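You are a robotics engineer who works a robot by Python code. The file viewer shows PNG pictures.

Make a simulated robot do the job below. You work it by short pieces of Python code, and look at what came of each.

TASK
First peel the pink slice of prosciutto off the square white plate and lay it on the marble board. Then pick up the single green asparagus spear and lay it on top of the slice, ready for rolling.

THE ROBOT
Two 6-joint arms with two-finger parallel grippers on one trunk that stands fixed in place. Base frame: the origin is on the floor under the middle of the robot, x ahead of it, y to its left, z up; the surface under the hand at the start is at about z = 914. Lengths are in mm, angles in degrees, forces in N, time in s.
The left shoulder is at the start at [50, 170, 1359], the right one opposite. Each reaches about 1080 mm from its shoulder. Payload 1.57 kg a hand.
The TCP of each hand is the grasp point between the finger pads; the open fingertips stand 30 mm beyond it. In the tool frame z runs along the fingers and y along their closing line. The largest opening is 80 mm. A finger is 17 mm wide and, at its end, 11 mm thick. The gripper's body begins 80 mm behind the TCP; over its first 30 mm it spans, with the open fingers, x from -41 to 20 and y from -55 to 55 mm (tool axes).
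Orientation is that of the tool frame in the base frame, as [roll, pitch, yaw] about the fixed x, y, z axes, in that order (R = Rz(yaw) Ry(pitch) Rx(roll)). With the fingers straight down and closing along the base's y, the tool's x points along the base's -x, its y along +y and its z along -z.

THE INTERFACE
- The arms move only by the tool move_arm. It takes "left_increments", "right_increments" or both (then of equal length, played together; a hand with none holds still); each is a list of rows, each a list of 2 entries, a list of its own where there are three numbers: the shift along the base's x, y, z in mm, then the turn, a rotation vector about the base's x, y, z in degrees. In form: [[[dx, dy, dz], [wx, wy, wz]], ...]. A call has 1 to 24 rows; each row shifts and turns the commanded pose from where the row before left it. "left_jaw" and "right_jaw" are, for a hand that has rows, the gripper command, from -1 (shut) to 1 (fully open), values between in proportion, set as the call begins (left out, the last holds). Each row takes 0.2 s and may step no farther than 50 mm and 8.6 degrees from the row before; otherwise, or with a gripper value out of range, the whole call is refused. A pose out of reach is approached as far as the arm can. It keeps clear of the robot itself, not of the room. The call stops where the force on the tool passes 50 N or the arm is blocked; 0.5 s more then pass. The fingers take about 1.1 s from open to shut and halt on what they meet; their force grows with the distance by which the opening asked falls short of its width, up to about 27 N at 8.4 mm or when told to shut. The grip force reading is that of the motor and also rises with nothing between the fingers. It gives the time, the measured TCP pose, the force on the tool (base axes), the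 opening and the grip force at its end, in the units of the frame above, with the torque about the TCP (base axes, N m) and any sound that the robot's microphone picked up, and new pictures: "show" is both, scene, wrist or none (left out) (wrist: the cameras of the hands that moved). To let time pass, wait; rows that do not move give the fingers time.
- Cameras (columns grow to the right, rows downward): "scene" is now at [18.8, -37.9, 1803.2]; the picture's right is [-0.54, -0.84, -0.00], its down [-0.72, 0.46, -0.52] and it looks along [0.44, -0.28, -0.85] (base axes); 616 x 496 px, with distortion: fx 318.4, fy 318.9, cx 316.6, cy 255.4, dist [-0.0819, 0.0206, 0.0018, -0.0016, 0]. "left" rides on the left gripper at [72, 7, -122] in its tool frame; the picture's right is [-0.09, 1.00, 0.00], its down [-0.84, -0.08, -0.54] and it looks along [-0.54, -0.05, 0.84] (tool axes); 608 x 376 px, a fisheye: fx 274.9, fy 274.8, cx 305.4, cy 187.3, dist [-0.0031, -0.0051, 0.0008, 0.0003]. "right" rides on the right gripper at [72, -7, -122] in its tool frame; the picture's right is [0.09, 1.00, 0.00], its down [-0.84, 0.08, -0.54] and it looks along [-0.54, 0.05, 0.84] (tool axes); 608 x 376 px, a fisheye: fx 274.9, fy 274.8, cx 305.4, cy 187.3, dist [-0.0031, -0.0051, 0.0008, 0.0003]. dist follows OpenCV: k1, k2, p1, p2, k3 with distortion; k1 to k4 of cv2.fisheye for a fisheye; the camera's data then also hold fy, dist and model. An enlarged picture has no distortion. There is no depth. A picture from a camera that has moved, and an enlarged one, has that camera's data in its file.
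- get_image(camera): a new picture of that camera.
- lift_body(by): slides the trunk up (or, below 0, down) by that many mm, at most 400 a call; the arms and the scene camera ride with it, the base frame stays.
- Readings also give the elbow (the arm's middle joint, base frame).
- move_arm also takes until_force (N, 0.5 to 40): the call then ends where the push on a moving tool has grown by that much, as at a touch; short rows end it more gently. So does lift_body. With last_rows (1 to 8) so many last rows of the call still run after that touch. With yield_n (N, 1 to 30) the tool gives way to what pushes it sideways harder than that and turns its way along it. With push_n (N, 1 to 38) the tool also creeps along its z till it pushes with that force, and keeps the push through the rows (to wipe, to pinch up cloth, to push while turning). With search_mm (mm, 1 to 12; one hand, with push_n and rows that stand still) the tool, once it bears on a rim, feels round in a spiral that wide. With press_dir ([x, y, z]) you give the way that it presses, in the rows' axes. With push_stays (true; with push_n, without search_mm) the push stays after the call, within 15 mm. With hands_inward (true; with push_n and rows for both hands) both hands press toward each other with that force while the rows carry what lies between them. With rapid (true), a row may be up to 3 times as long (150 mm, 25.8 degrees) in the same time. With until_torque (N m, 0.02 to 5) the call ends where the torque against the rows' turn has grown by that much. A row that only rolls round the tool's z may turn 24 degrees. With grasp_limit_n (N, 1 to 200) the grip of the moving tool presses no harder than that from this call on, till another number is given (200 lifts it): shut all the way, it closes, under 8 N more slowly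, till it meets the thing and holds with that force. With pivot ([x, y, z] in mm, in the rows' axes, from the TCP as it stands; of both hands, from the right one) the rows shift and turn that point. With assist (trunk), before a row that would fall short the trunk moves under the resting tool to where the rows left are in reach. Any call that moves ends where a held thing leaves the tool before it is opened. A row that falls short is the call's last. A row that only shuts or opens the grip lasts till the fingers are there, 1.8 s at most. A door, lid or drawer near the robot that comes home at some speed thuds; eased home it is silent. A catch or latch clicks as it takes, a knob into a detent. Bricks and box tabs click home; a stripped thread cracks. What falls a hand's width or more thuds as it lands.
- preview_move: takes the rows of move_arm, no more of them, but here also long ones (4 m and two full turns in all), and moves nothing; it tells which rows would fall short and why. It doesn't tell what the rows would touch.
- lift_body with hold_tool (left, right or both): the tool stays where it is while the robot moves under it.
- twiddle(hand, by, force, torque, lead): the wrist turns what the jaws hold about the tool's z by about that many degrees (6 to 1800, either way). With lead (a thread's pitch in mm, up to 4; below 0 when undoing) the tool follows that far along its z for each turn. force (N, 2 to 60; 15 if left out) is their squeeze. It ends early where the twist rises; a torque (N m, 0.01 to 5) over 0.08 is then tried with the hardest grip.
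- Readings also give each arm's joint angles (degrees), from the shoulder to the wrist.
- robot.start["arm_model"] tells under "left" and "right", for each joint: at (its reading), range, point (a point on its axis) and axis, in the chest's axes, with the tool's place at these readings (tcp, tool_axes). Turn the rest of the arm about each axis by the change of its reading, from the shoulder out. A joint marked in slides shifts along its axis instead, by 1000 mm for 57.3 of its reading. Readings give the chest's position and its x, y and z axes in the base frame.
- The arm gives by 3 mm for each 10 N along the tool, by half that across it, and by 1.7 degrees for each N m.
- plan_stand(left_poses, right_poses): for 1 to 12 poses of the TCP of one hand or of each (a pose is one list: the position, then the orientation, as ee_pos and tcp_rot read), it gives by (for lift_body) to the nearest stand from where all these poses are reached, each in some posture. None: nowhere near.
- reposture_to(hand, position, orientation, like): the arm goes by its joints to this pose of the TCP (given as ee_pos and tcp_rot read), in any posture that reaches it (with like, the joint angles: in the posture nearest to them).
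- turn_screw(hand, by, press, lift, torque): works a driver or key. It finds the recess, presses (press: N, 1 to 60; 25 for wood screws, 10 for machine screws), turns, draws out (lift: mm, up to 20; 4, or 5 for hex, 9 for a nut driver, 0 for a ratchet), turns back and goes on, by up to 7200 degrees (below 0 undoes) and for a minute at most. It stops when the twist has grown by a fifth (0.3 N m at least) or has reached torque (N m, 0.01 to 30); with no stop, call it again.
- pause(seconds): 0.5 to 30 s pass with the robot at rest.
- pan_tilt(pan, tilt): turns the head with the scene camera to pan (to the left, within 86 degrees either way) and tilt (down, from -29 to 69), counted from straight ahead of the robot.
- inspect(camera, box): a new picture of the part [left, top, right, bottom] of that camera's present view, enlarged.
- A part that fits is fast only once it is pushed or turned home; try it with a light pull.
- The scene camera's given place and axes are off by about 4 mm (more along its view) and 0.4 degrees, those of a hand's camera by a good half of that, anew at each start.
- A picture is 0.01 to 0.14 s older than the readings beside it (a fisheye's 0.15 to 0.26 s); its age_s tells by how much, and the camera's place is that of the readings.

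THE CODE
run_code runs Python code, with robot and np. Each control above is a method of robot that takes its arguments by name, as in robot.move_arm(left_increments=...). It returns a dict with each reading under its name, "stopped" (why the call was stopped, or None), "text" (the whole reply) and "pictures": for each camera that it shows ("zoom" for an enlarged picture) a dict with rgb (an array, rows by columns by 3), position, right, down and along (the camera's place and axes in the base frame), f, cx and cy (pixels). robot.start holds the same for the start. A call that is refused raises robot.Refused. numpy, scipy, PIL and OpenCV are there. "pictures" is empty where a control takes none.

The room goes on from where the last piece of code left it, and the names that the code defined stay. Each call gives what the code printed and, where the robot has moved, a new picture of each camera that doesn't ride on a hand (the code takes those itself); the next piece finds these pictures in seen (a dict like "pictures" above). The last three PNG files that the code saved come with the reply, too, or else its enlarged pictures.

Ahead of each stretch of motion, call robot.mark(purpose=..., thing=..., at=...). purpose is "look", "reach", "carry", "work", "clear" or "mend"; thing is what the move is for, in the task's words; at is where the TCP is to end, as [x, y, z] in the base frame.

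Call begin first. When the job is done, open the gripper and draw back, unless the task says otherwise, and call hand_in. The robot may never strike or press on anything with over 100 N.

Request:
begin()

```text
The code runs in /workdir/runs/start0.
time_s: 0.0
left_ee_pos: [792.6, 169.6, 1138.1]
left_tcp_rot: [180.0, 0.0, -180.0]
left_wrist_force: [-0.4, 0.3, 0.0]
left_ft_torque: [0.01, -0.02, -0.01]
left_finger_gap: 80.0
left_finger_force: 0.0
left_joint angles: [0.0, 0.0, 8.7, 10.9, 0.0, -90.0, 0.0]
left_elbow: [692.9, 169.7, 1356.7]
right_ee_pos: [452.4, -498.5, 1137.3]
right_tcp_rot: [-180.0, 0.0, 179.9]
right_wrist_force: [0.1, 0.0, -0.1]
right_ft_torque: [0.02, -0.01, 0.02]
right_finger_gap: 80.2
right_finger_force: 0.1
right_joint angles: [39.2, 0.0, 3.4, 3.4, 0.0, -90.0, -39.2]
right_elbow: [373.9, -433.2, 1358.2]
trunk travel left (down, up): [-864.0, 106.0]
chest position: [0.6, -0.6, 1356.9]
chest axes: [[1.0, 0.0, -0.0005], [0.0, 1.0, 0.0005], [0.0005, -0.0005, 1.0]]
head pan, tilt: [-32.6, 58.6]
at 0 s; pictures: scene
```

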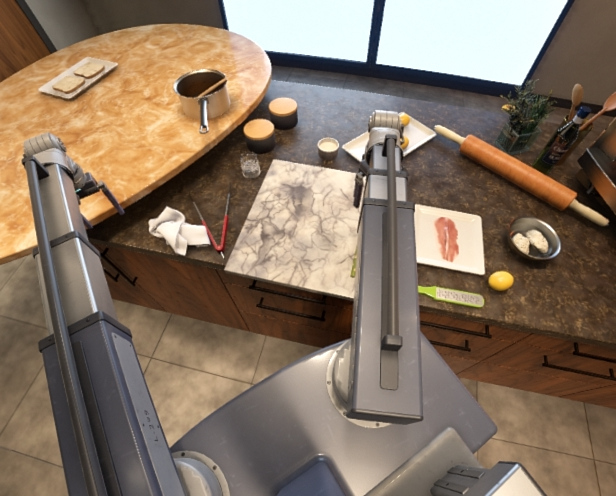

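```python
import json
print({k:v for k,v in robot.start.items() if k not in('pictures','text')})
for c,p in robot.start['pictures'].items():
    print(c,{k:v for k,v in p.items() if k!='rgb'})
from PIL import Image
r=robot.get_image(camera='right')
print(r['text'])
p=r['pictures']['right'];print({k:v for k,v in p.items() if k!='rgb'})
R0=p
Image.fromarray(p['rgb']).resize((1216,752),Image.LANCZOS).save('r0.png')
r=robot.inspect(camera='scene',box=[320,170,520,330])
Z0=r['pictures']['zoom'];print({k:v for k,v in Z0.items() if k!='rgb'})
Image.fromarray(Z0['rgb']).save('z0.png')
```

```text
{'stopped': None, 'time_s': 0.0, 'left_ee_pos': [792.6, 169.6, 1138.1], 'left_tcp_rot': [180.0, 0.0, -180.0], 'left_wrist_force': [-0.4, 0.3, 0.0], 'left_ft_torque': [0.01, -0.02, -0.01], 'left_finger_gap': 80.0, 'left_finger_force': 0.0, 'left_joint angles': [0.0, 0.0, 8.7, 10.9, 0.0, -90.0, 0.0], 'left_elbow': [692.9, 169.7, 1356.7], 'right_ee_pos': [452.4, -498.5, 1137.3], 'right_tcp_rot': [-180.0, 0.0, 179.9], 'right_wrist_force': [0.1, 0.0, -0.1], 'right_ft_torque': [0.02, -0.01, 0.02], 'right_finger_gap': 80.2, 'right_finger_force': 0.1, 'right_joint angles': [39.2, 0.0, 3.4, 3.4, 0.0, -90.0, -39.2], 'right_elbow': [373.9, -433.2, 1358.2], 'trunk travel left (down, up)': [-864.0, 106.0], 'chest position': [0.6, -0.6, 1356.9], 'chest axes': [[1.0, 0.0, -0.0005], [0.0, 1.0, 0.0005], [0.0005, -0.0005, 1.0]], 'head pan, tilt': [-32.6, 58.6], 'arm_model': {'left': {'at': [0.0, 0.0, 8.75, 10.88, 0.0, -90.01, 0.0], 'range': [[-107.0, 107.0], [0.0, 0.0], [0.0, 14.0], [0.0, 14.0], [-164.0, 164.0], [-115.0, 115.0], [-172.0, 172.0]], 'point': [[49.4, 170.6, -109.4], [49.3, 170.6, 0.6], [482.0, 170.6, 0.8], [691.9, 170.6, 0.9], [691.9, 170.6, 0.9], [791.9, 170.6, 1.0], [791.9, 170.6, -64.0]],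 'axis': [[-0.0005, 0.0005, 1.0], [0.0, 0.0, 0.0], [1.0, 0.0, 0.0005], [1.0, 0.0, 0.0005], [-1.0, 0.0, -0.0005], [0.0, -1.0, 0.0004], [-0.0004, 0.0004, 1.0]], 'slides': [False, False, True, True, False, False, False], 'tcp': [792.0, 170.5, -219.0], 'tool_axes': [[-1.0, 0.0, -0.0004], [0.0, 1.0, -0.0004], [0.0004, -0.0004, -1.0]]}, 'right': {'at': [39.21, 0.0, 3.38, 3.38, 0.0, -90.0, -39.21], 'range': [[-107.0, 107.0], [0.0, 0.0], [0.0, 14.0], [0.0, 14.0], [-164.0, 164.0], [-115.0, 115.0], [-172.0, 172.0]], 'point': [[49.4, -169.4, -109.2], [49.3, -169.4, 0.8], [312.0, -383.7, 1.0], [373.3, -433.7, 1.1], [373.3, -433.7, 1.1], [450.8, -496.9, 1.1], [450.8, -496.9, -63.9]], 'axis': [[0.0005, -0.0005, -1.0], [0.0, 0.0, 0.0], [0.7748, -0.6322, 0.0007], [0.7748, -0.6322, 0.0007], [0.7748, -0.6322, 0.0007], [-0.6322, -0.7748, 0.0001], [0.0005, -0.0005, -1.0]], 'slides': [False, False, True, True, False, False, False], 'tcp': [450.9, -497.0, -218.9], 'tool_axes': [[-1.0, 0.0, -0.0005], [0.0, 1.0, -0.0005], [0.0005, -0.0005, -1.0]]}}}
scene {'position': array([  18.8,  -37.9, 1803.2]), 'right': array([-5.390e-01, -8.423e-01, -1.000e-04]), 'down': array([-0.7193,  0.4604, -0.5202]), 'along': array([ 0.4382, -0.2803, -0.854 ]), 'f': 318.4, 'cx': 316.6, 'cy': 255.4, 'fy': 318.9, 'dist': array([-0.0819,  0.0206,  0.0018, -0.0016,  0.    ]), 'model': 'radial', 'age_s': 0.023}
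right {'position': array([ 379., -505., 1260.]), 'right': array([-0.0907,  0.9959,  0.0013]), 'down': array([0.8374, 0.0756, 0.5414]), 'along': array([ 0.5391,  0.0502, -0.8407]), 'f': 274.9, 'cx': 305.4, 'cy': 187.3, 'fy': 274.8, 'dist': array([-0.0031, -0.0051,  0.0008,  0.0003]), 'model': 'fisheye', 'age_s': 0.203}
left {'position': array([ 721.7,  176. , 1257.8]), 'right': array([9.340e-02, 9.956e-01, 5.000e-04]), 'down': array([ 0.8368, -0.0789,  0.5419]), 'along': array([ 0.5395, -0.0502, -0.8405]), 'f': 274.9, 'cx': 305.4, 'cy': 187.3, 'fy': 274.8, 'dist': array([-0.0031, -0.0051,  0.0008,  0.0003]), 'model': 'fisheye', 'age_s': 0.168}
taken
{'position': array([ 379., -505., 1260.]), 'right': array([-0.0907,  0.9959,  0.0013]), 'down': array([0.8374, 0.0756, 0.5414]), 'along': array([ 0.5391,  0.0502, -0.8407]), 'f': 274.9, 'cx': 305.4, 'cy': 187.3, 'fy': 274.8, 'dist': array([-0.0031, -0.0051,  0.0008,  0.0003]), 'model': 'fisheye', 'age_s': 0.203}
{'position': array([  18.8,  -37.9, 1803.2]), 'right': array([-5.390e-01, -8.423e-01, -1.000e-04]), 'down': array([-0.7193,  0.4604, -0.5202]), 'along': array([ 0.4382, -0.2803, -0.854 ]), 'f': 939.2, 'cx': -10.3, 'cy': 268.0, 'age_s': 0.023}
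at 0 s; pictures: r0.png, z0.png
```

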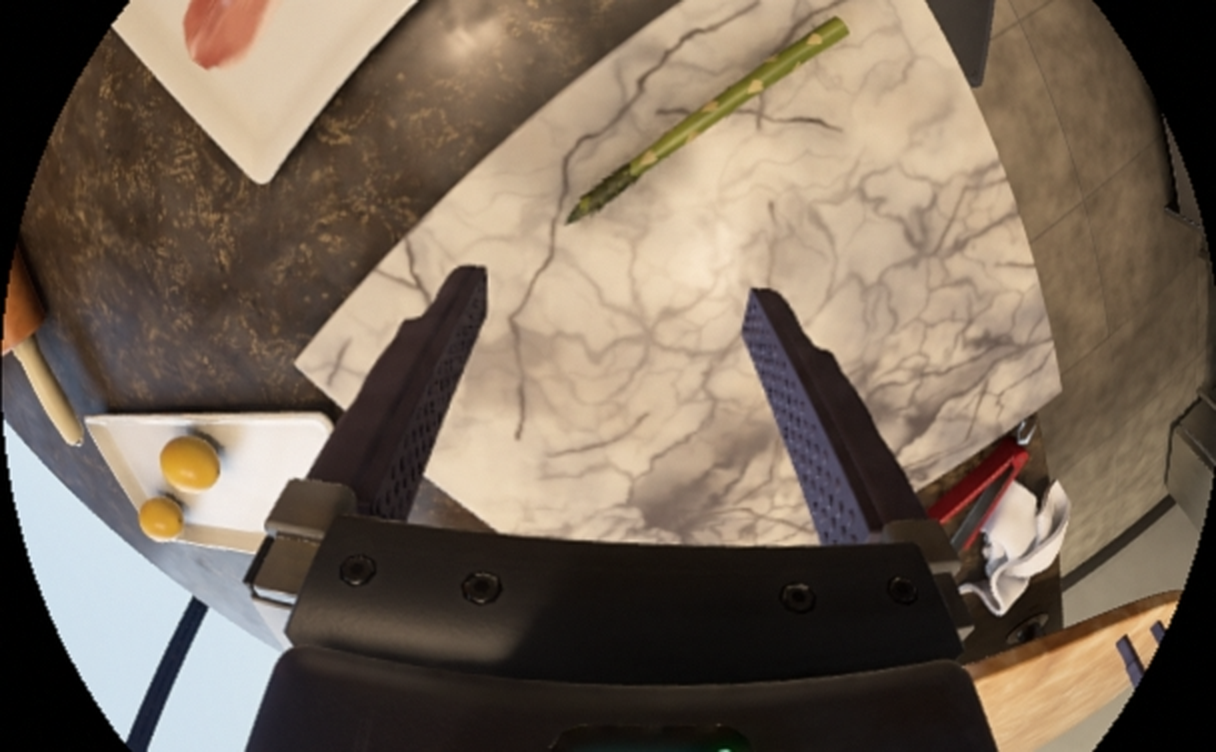

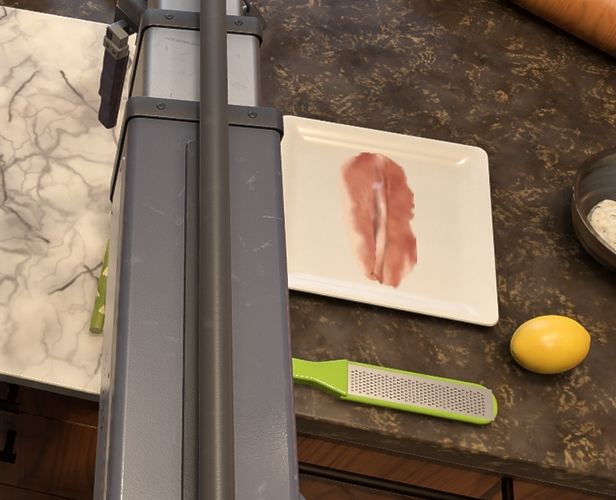

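```python
import cv2
def ray(p,u,v):
    if 'dist' in p and p.get('dist') is not None:
        K=np.array([[p['f'],0,p['cx']],[0,p.get('fy',p['f']),p['cy']],[0,0,1]])
        pts=np.array([[[u,v]]],float)
        if p['model']=='fisheye':
            q=cv2.fisheye.undistortPoints(pts,K,np.array(p['dist'],float))[0,0]
        else:
            q=cv2.undistortPoints(pts,K,np.array(p['dist'],float))[0,0]
    else:
        q=np.array([(u-p['cx'])/p['f'],(v-p['cy'])/p['f']])
    d=np.array(p['right'])*q[0]+np.array(p['down'])*q[1]+np.array(p['along'])
    return d/np.linalg.norm(d)
def onz(p,u,v,z):
    d=ray(p,u,v);o=np.array(p['position'])
    return o+d*(z-o[2])/d[2]
def proj(p,P):
    P=np.atleast_2d(np.array(P,float))-np.array(p['position'])
    c=np.stack([P@np.array(p['right']),P@np.array(p['down']),P@np.array(p['along'])],1)
    if p.get('dist') is not None:
        K=np.array([[p['f'],0,p['cx']],[0,p.get('fy',p['f']),p['cy']],[0,0,1]])
        if p['model']=='fisheye':
            q,_=cv2.fisheye.projectPoints(c[None],np.zeros(3),np.zeros(3),K,np.array(p['dist'],float));return q[0]
        q,_=cv2.projectPoints(c,np.zeros(3),np.zeros(3),K,np.array(p['dist'],float));return q[:,0]
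    return np.stack([p['cx']+p['f']*c[:,0]/c[:,2],p['cy']+p['f']*c[:,1]/c[:,2]],1)
def tri(obs):
    A=np.zeros((3,3));b=np.zeros(3);L=[]
    for p,u,v in obs:
        d=ray(p,u,v);o=np.array(p['position']);M=np.eye(3)-np.outer(d,d);A+=M;b+=M@o;L.append((M,o))
    X=np.linalg.solve(A,b)
    return X,[float(np.linalg.norm(M@(X-o))) for M,o in L]
def zoom(cam,box,name=None,scale=1):
    z=robot.inspect(camera=cam,box=box)['pictures']['zoom']
    if name:
        im=Image.fromarray(z['rgb'])
        if scale!=1: im=im.resize((int(im.width*scale),int(im.height*scale)),Image.LANCZOS)
        im.save(name)
    return z
def ortho(p,z,x0,x1,y0,y1,s=2.0):
    # picture up = +x , left = +y
    xs=np.arange(x1,x0,-1/s);ys=np.arange(y1,y0,-1/s)
    X,Y=np.meshgrid(xs,ys,indexing='ij')
    q=proj(p,np.stack([X.ravel(),Y.ravel(),np.full(X.size,z)],1)).astype(np.float32)
    return cv2.remap(p['rgb'],q[:,0].reshape(X.shape),q[:,1].reshape(X.shape),cv2.INTER_CUBIC)
np.set_printoptions(precision=1,suppress=True)
S0=robot.start['pictures']['scene']
Z1=zoom('scene',[405,202,495,274],'z1.png',2)
Z2=zoom('scene',[210,150,400,303],'z2.png',2)
print(Z1['rgb'].shape,Z2['rgb'].shape)
Z3=zoom('right',[50,0,210,100],'z3.png',2)
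print(Z3['rgb'].shape)
```

```text
(500, 616, 3) (500, 616, 3)
(608, 608, 3)
at 0 s; pictures: z1.png, z2.png, z3.png
```

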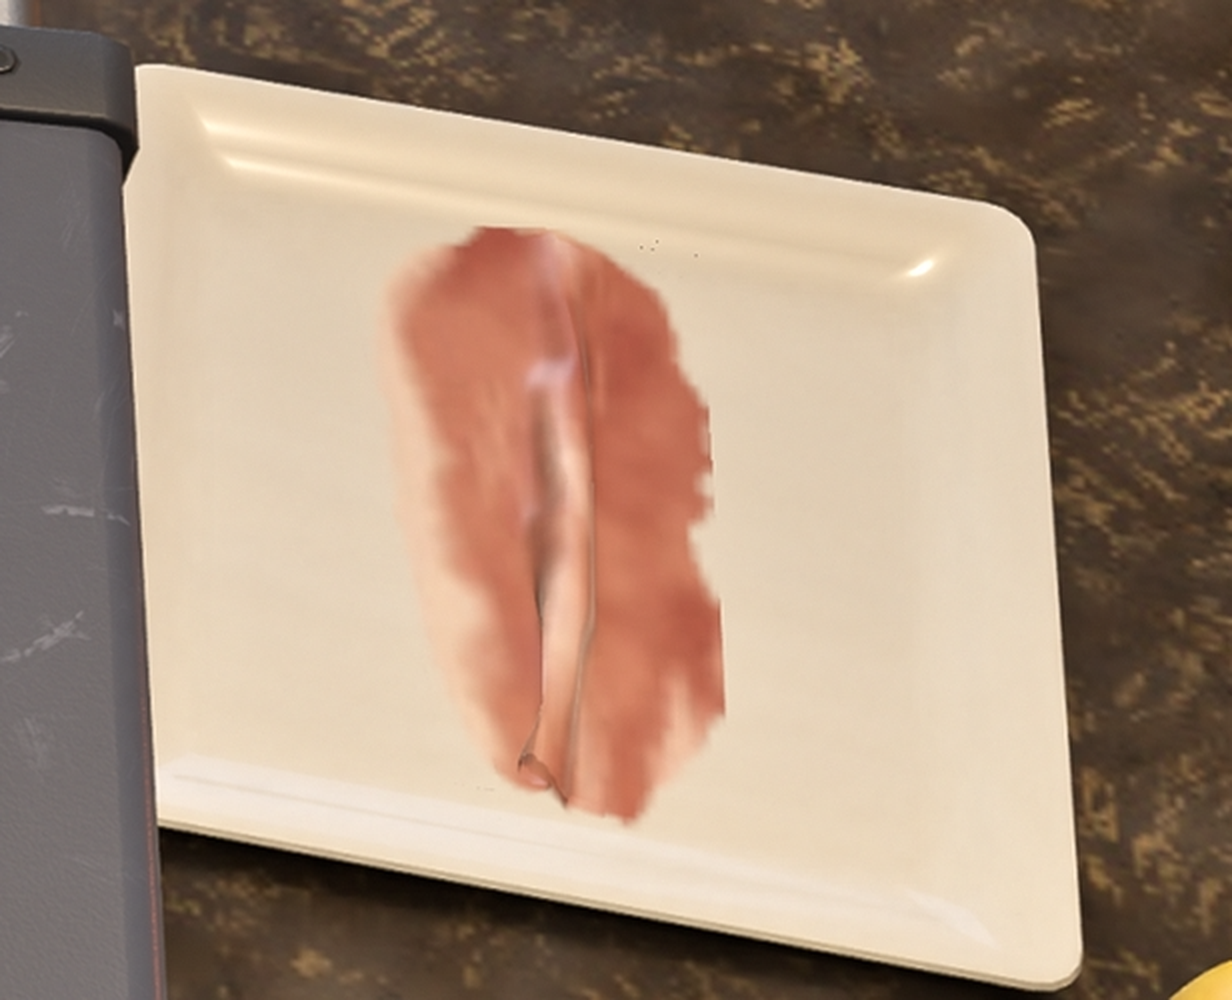

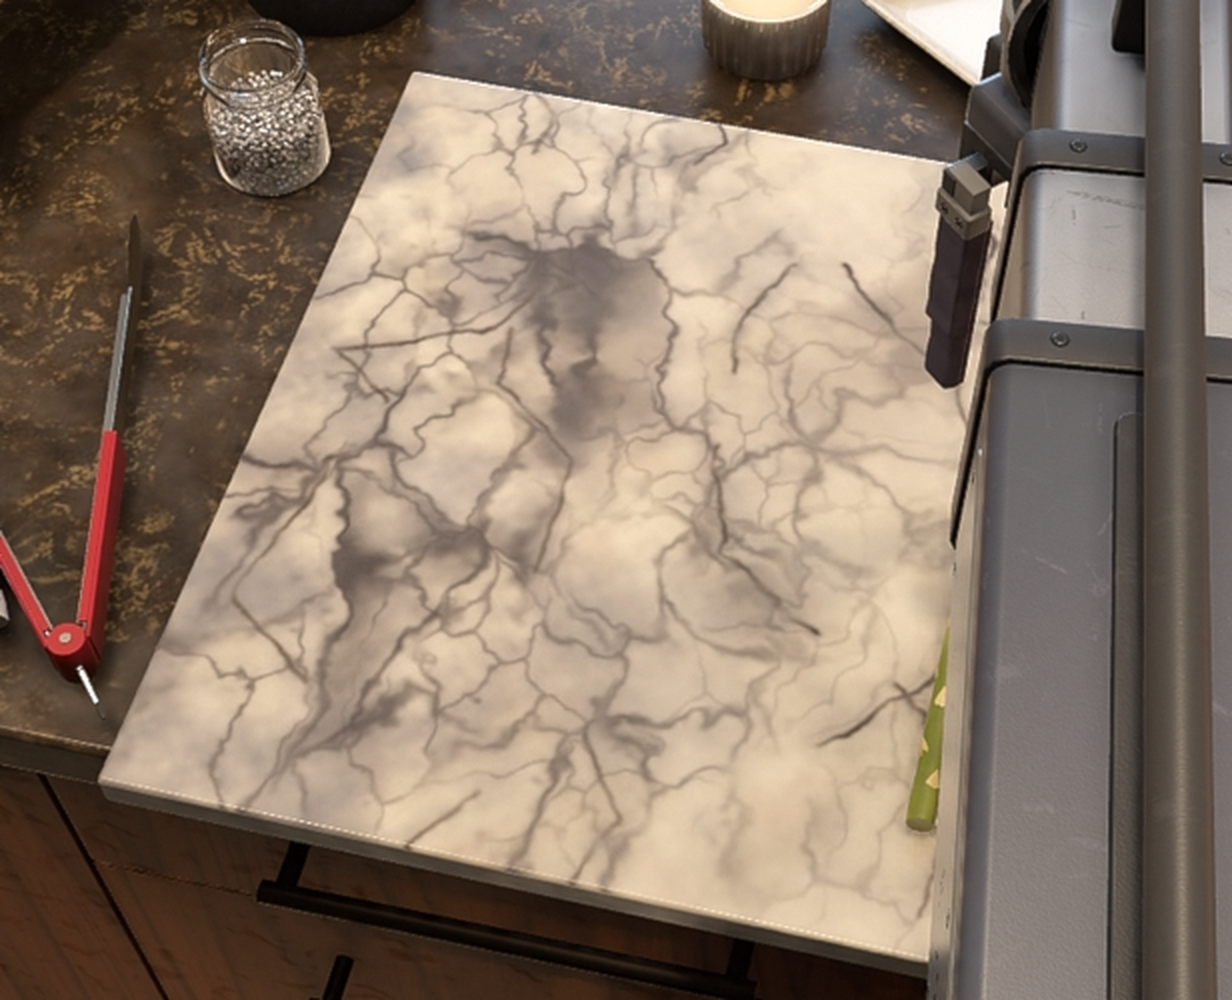

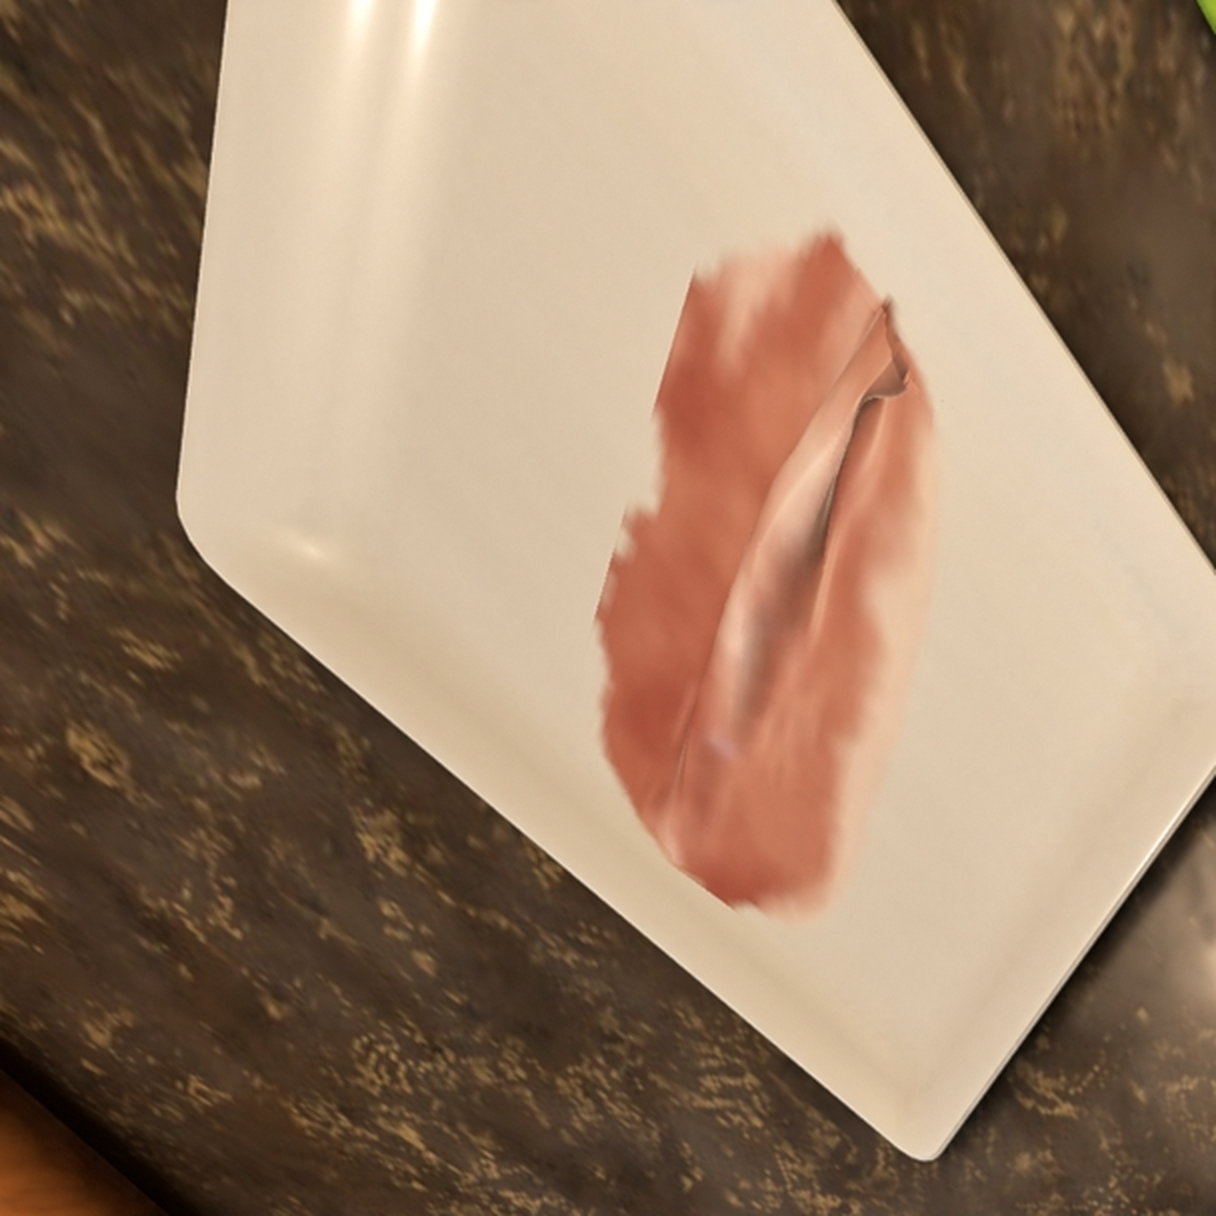

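```python
print({k:v for k,v in Z3.items() if k!='rgb'})
def T(a,b,A=Z1,B=Z3): 
    X,e=tri([(A,(a[0]+.5)/2-.5,(a[1]+.5)/2-.5),(B,(b[0]+.5)/2-.5,(b[1]+.5)/2-.5)]);return X,np.round(e,1)
print('corner',T((725,714),(694,272)))
print('tip',T((630,824),(833,230)))
print('pleat base',T((567,806),(889,298)))
print('pleat top',T((524,755),(866,400)))
print('notch',T((711,520),(625,512)))
print('far',T((480,228),(738,908)))
print('plate corner far left',T((140,66),(927,1160)))
print('plate corner far right',T((1022,216),(185,535)))
Z4=zoom('right',[260,0,440,130],'z4.png',2)
Z5=zoom('right',[110,0,170,30],'z5.png',2)
Z6=zoom('scene',[425,222,470,264],'z6.png',2)
print({k:v for k,v in Z5.items() if k!='rgb'})
```

```text
{'position': array([ 379., -505., 1260.]), 'right': array([-0.1,  1. ,  0. ]), 'down': array([0.8, 0.1, 0.5]), 'along': array([ 0.5,  0.1, -0.8]), 'f': 337.7, 'cx': 723.9, 'cy': 723.9, 'age_s': 0.203}
corner (array([ 223.1, -731.6,  918.7]), array([1.3, 1.3]))
tip (array([ 212.9, -689.5,  918.1]), array([2.1, 2.1]))
pleat base (array([ 224.1, -676.5,  922. ]), array([1.5, 1.5]))
pleat top (array([ 241.9, -687.9,  915.7]), array([5.9, 5.9]))
notch (array([ 268.7, -777. ,  914.6]), array([2.4, 2.4]))
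far (array([ 369.5, -788.3,  918.5]), array([0.1, 0.1]))
plate corner far left (array([ 455.6, -736.5,  932. ]), array([1.7, 1.7]))
plate corner far right (array([ 290.1, -905.3,  929.7]), array([0.8, 0.8]))
{'position': array([ 379., -505., 1260.]), 'right': array([-0.1,  1. ,  0. ]), 'down': array([0.8, 0.1, 0.5]), 'along': array([ 0.5,  0.1, -0.8]), 'f': 1248.9, 'cx': 1378.4, 'cy': 1412.6, 'age_s': 0.203}
at 0 s; pictures: z4.png, z5.png, z6.png
```

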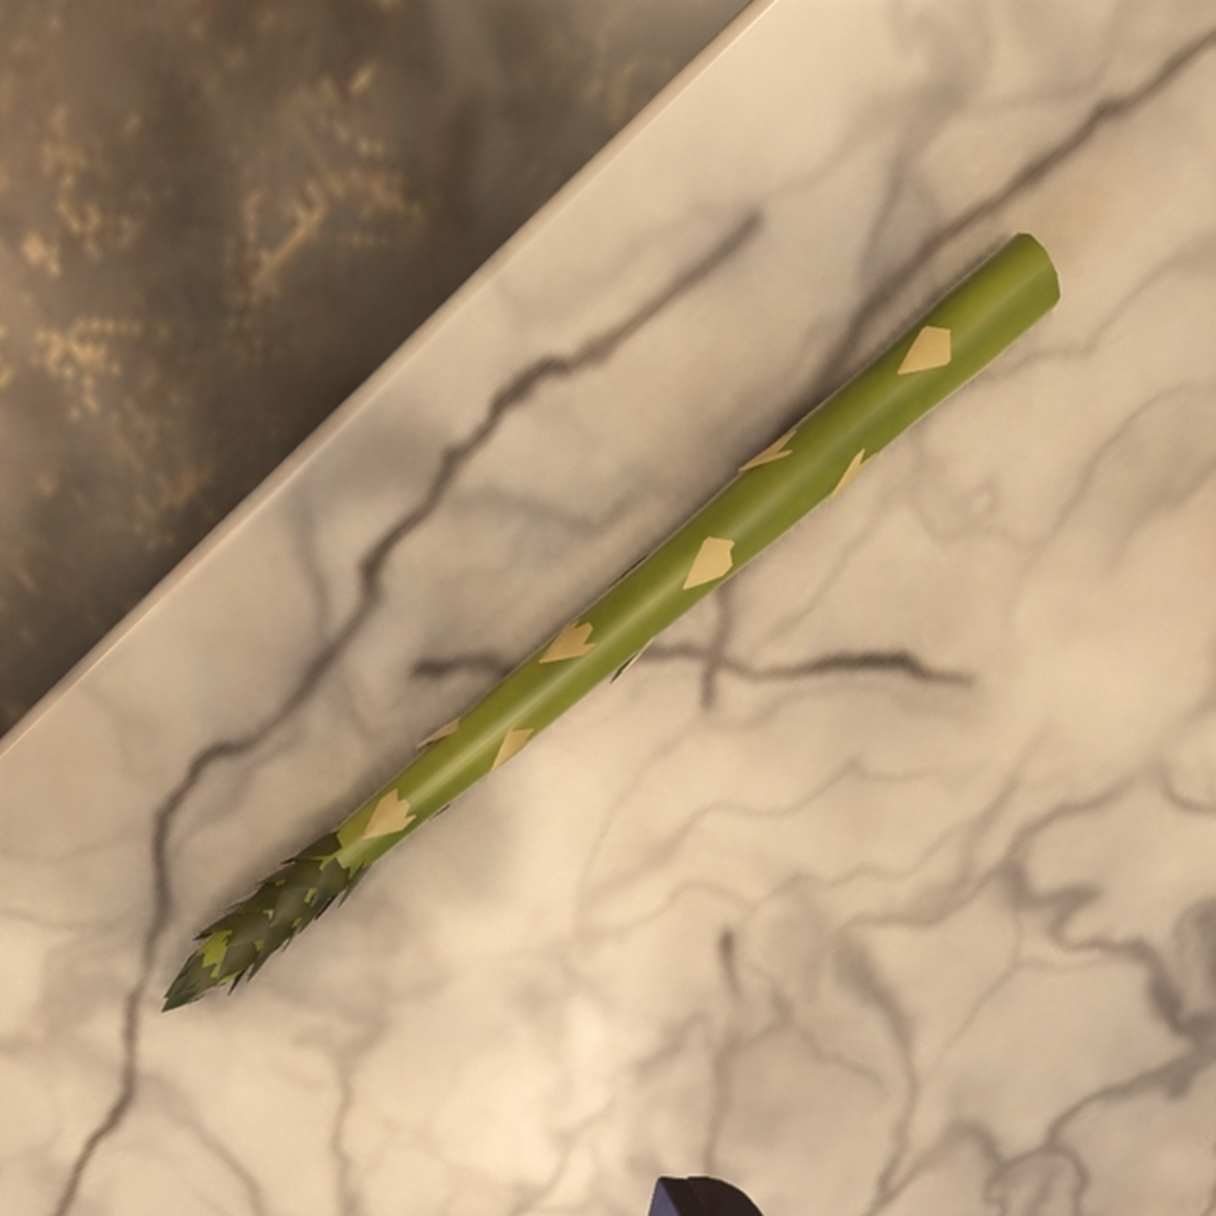

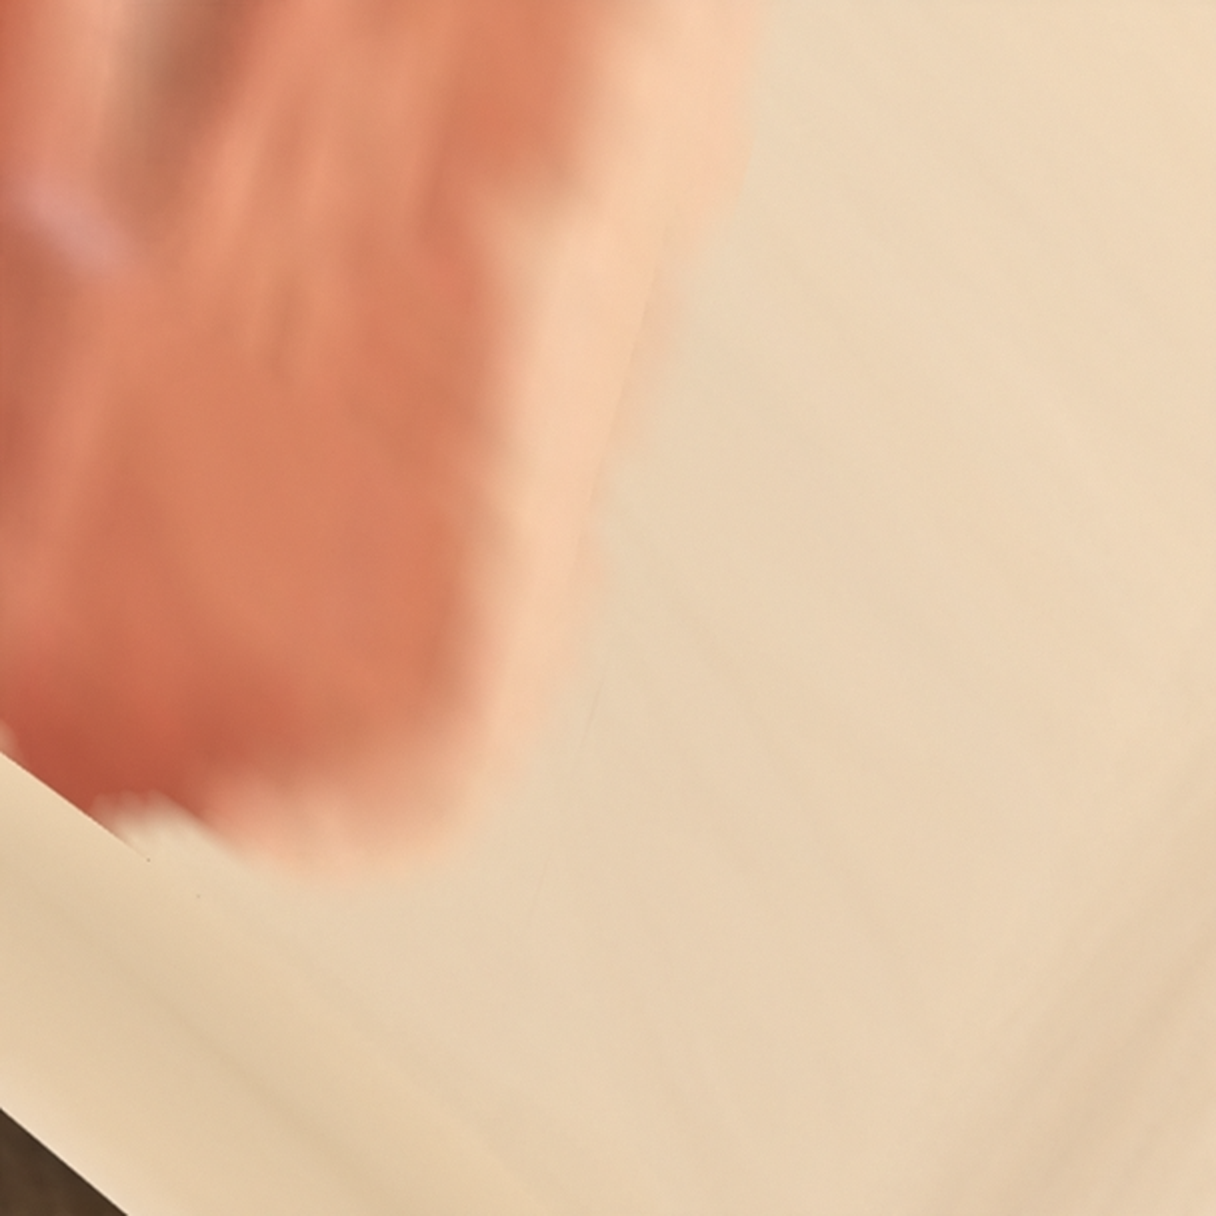

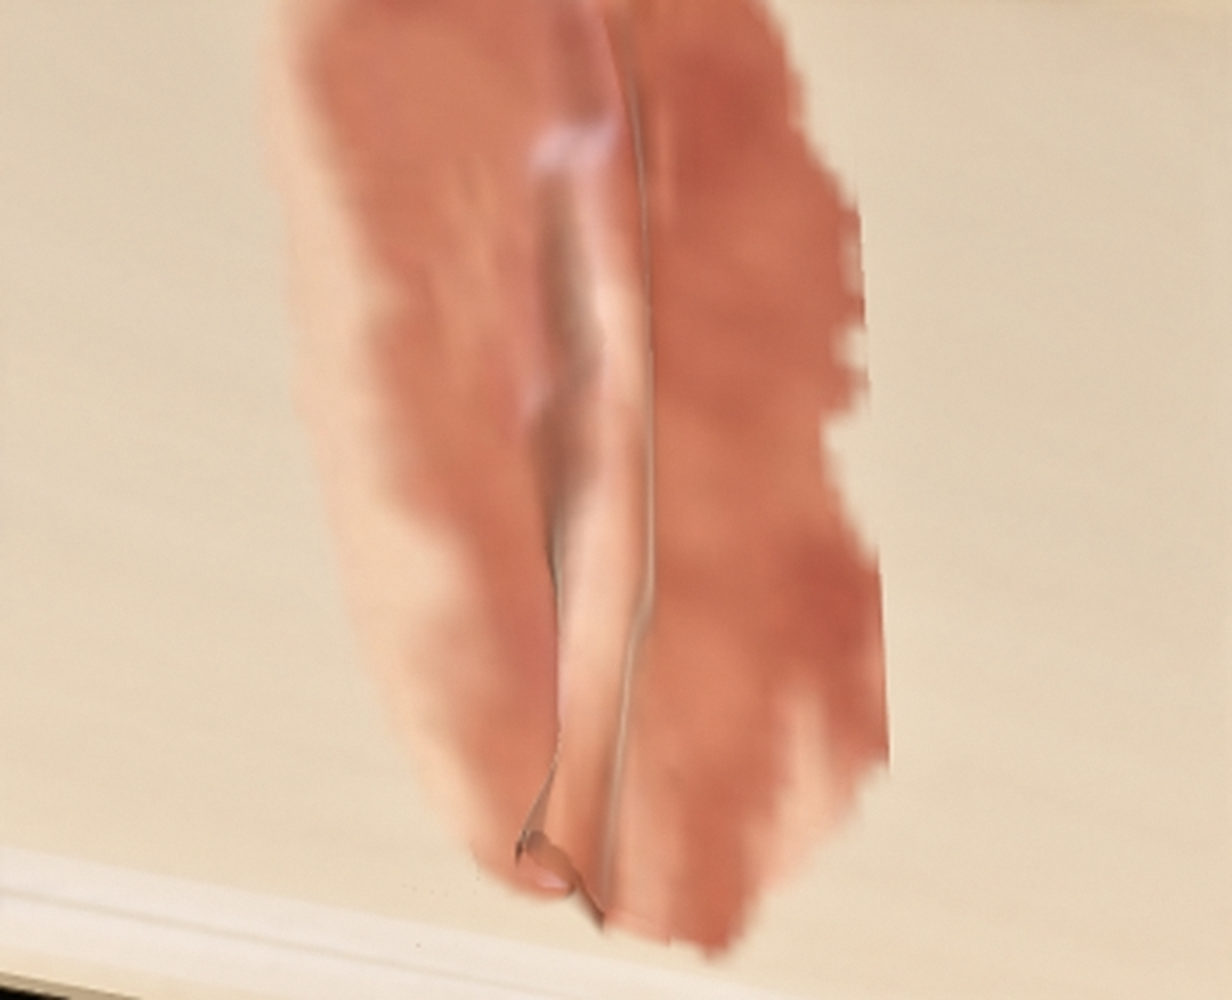

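```python
from PIL import ImageDraw
def grid(img,x0,x1,y0,y1,s,step=20):
    im=Image.fromarray(img);d=ImageDraw.Draw(im,'RGBA')
    for x in range(int(np.ceil(x0/step))*step,int(x1)+1,step):
        d.line([(0,(x1-x)*s),(im.width,(x1-x)*s)],fill=(0,0,255,50));d.text((2,(x1-x)*s),str(x),fill=(0,0,255,255))
    for y in range(int(np.ceil(y0/step))*step,int(y1)+1,step):
        d.line([((y1-y)*s,0),((y1-y)*s,im.height)],fill=(0,0,255,50));d.text(((y1-y)*s,2),str(y),fill=(0,0,255,255))
    return im
b=(180,410,-840,-640)
a=grid(ortho(Z1,918,*b,s=3.5),*b,3.5);c=grid(ortho(Z3,918,*b,s=3.5),*b,3.5)
Image.fromarray(np.hstack([np.array(a),np.array(c)])).save('o1.png')
b=(250,850,-780,-130)
print('vein end',T((818,745),(972,681),Z2,Z4))
print('vein end2',T((819,634),(727,930),Z2,Z4))
a=grid(ortho(S0,925,*b,s=1.2),*b,1.2,50);c=grid(ortho(R0,925,*b,s=1.2),*b,1.2,50)
Image.fromarray(np.hstack([np.array(a),np.array(c)])).save('o2.png')
Z7=zoom('right',[90,0,210,20],'z7.png',2)
```

```text
vein end (array([ 401.3, -359.6,  934.1]), array([3., 3.]))
vein end2 (array([ 455. , -396.9,  933.5]), array([2.9, 2.9]))
at 0 s; pictures: o1.png, o2.png, z7.png
```

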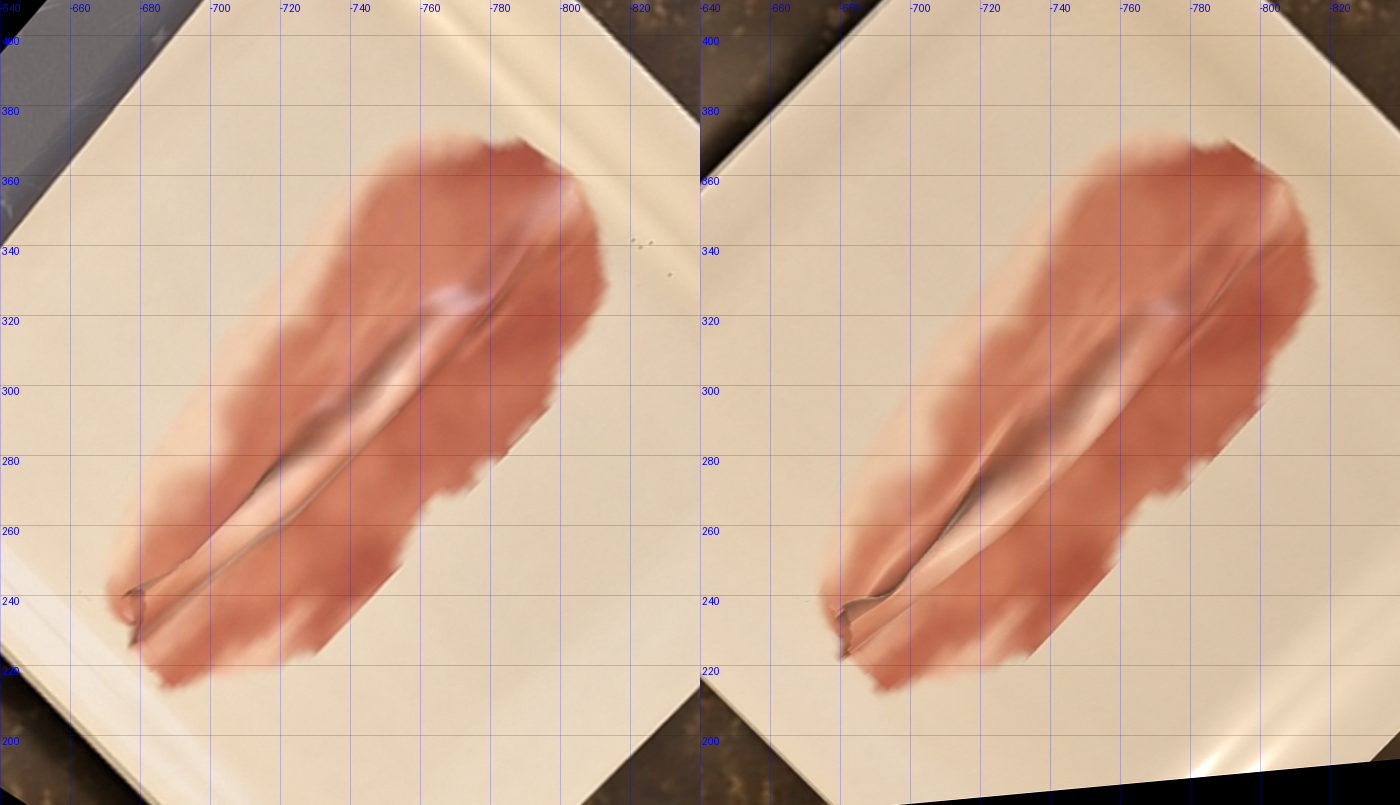

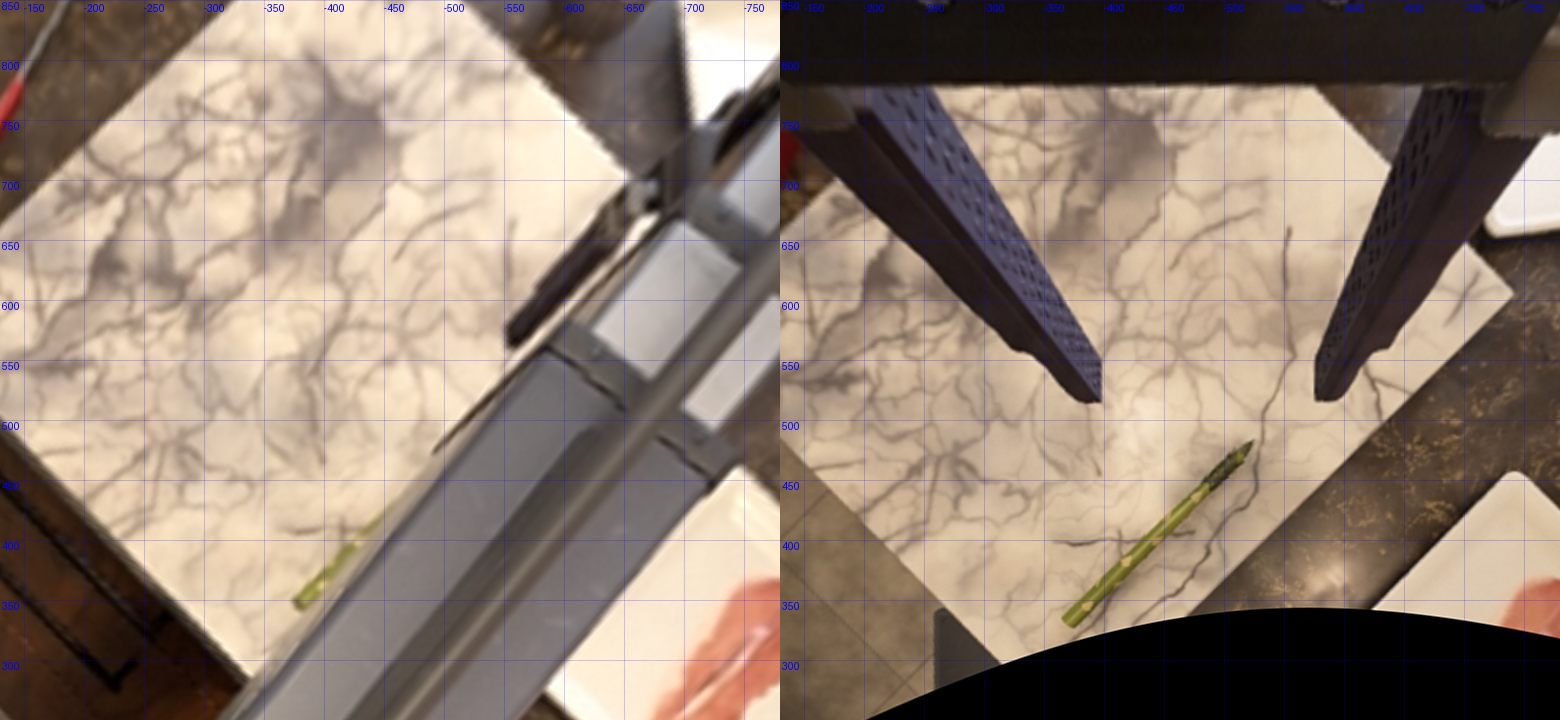

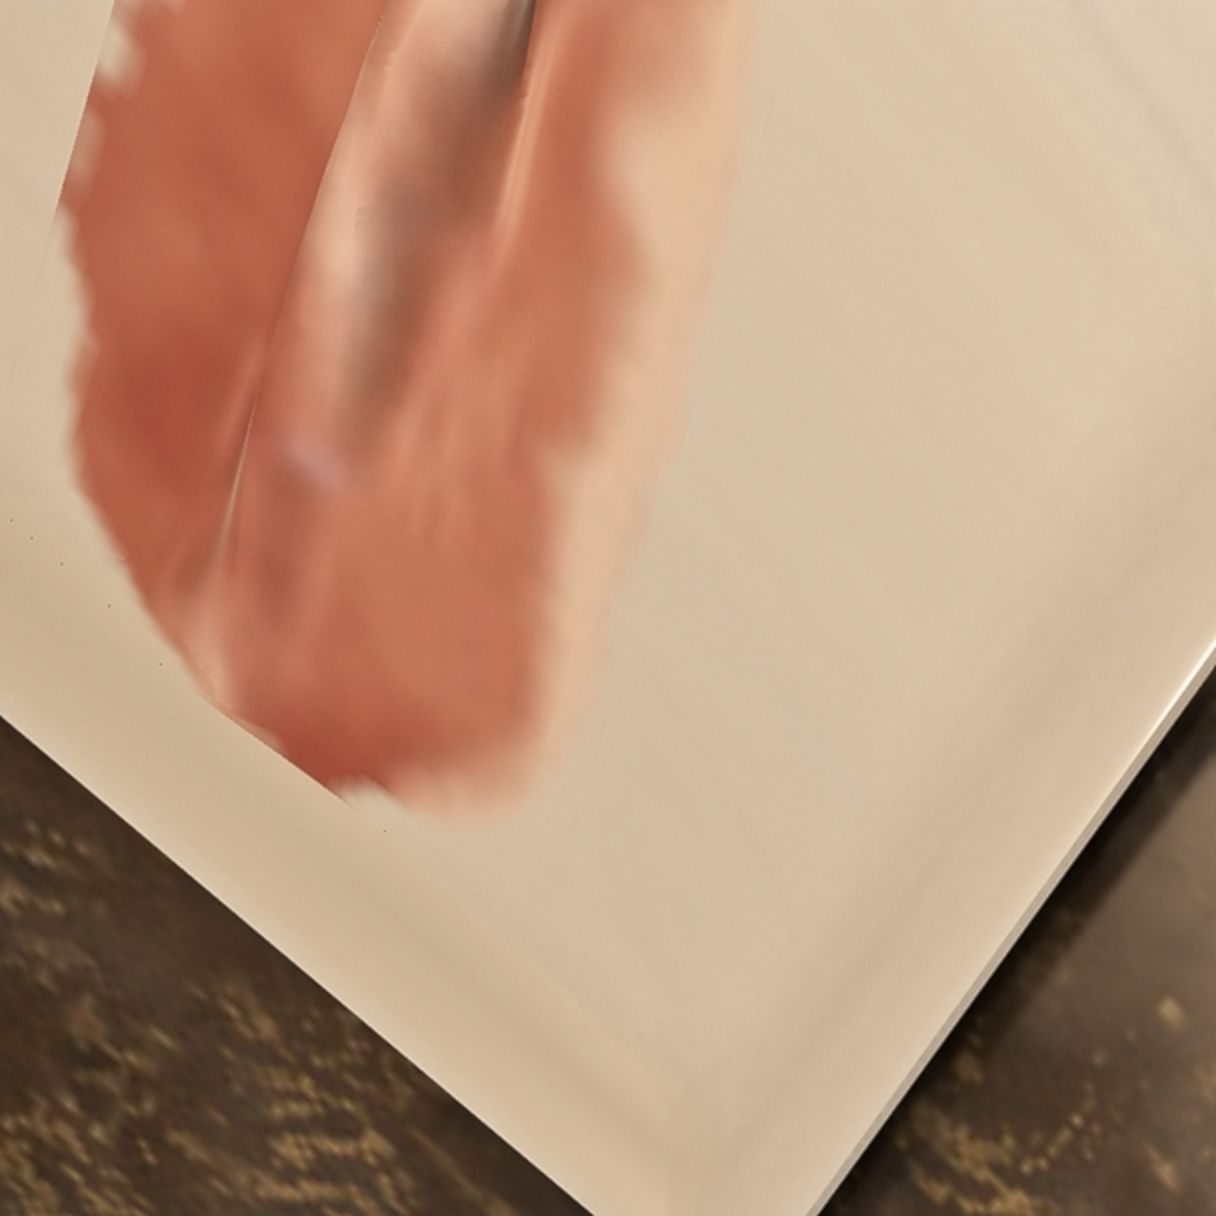

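```python
L0=robot.get_image(camera='left')['pictures']['left']
Image.fromarray(L0['rgb']).resize((1216,752),Image.LANCZOS).save('l0.png')
Z8=zoom('scene',[0,110,230,295],'z8.png',2)
r=robot.preview_move(right_increments=[[[-205,-195,-100],[0,0,-44]],[[0,0,-88],[0,0,0]]])
print(r)
print(robot.plan_stand(right_poses=[[247,-693,949,180,0,136],[300,-750,1170,180,0,136],[600,-500,1100,180,0,136]]))
print(robot.plan_stand(right_poses=[[247,-693,949,180,0,136]]))
```

```text
{'stopped': None, 'text': "right hand would fall short: row 1, 2 (row 1: the arm can't take that pose from this posture; short by 296.0 mm and 44.0 degrees; no clear posture reaches the last pose from here; with assist the robot looks for a place from which the rows are in reach)", 'right hand would fall short': "row 1, 2 (row 1: the arm can't take that pose from this posture; short by 296.0 mm and 44.0 degrees; no clear posture reaches the last pose from here; with assist the robot looks for a place from which the rows are in reach)", 'pictures': {}}
{'stopped': None, 'text': 'by: None', 'by': None, 'pictures': {}}
{'stopped': None, 'text': 'by: None', 'by': None, 'pictures': {}}
at 0 s; pictures: scene, l0.png, z8.png
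```

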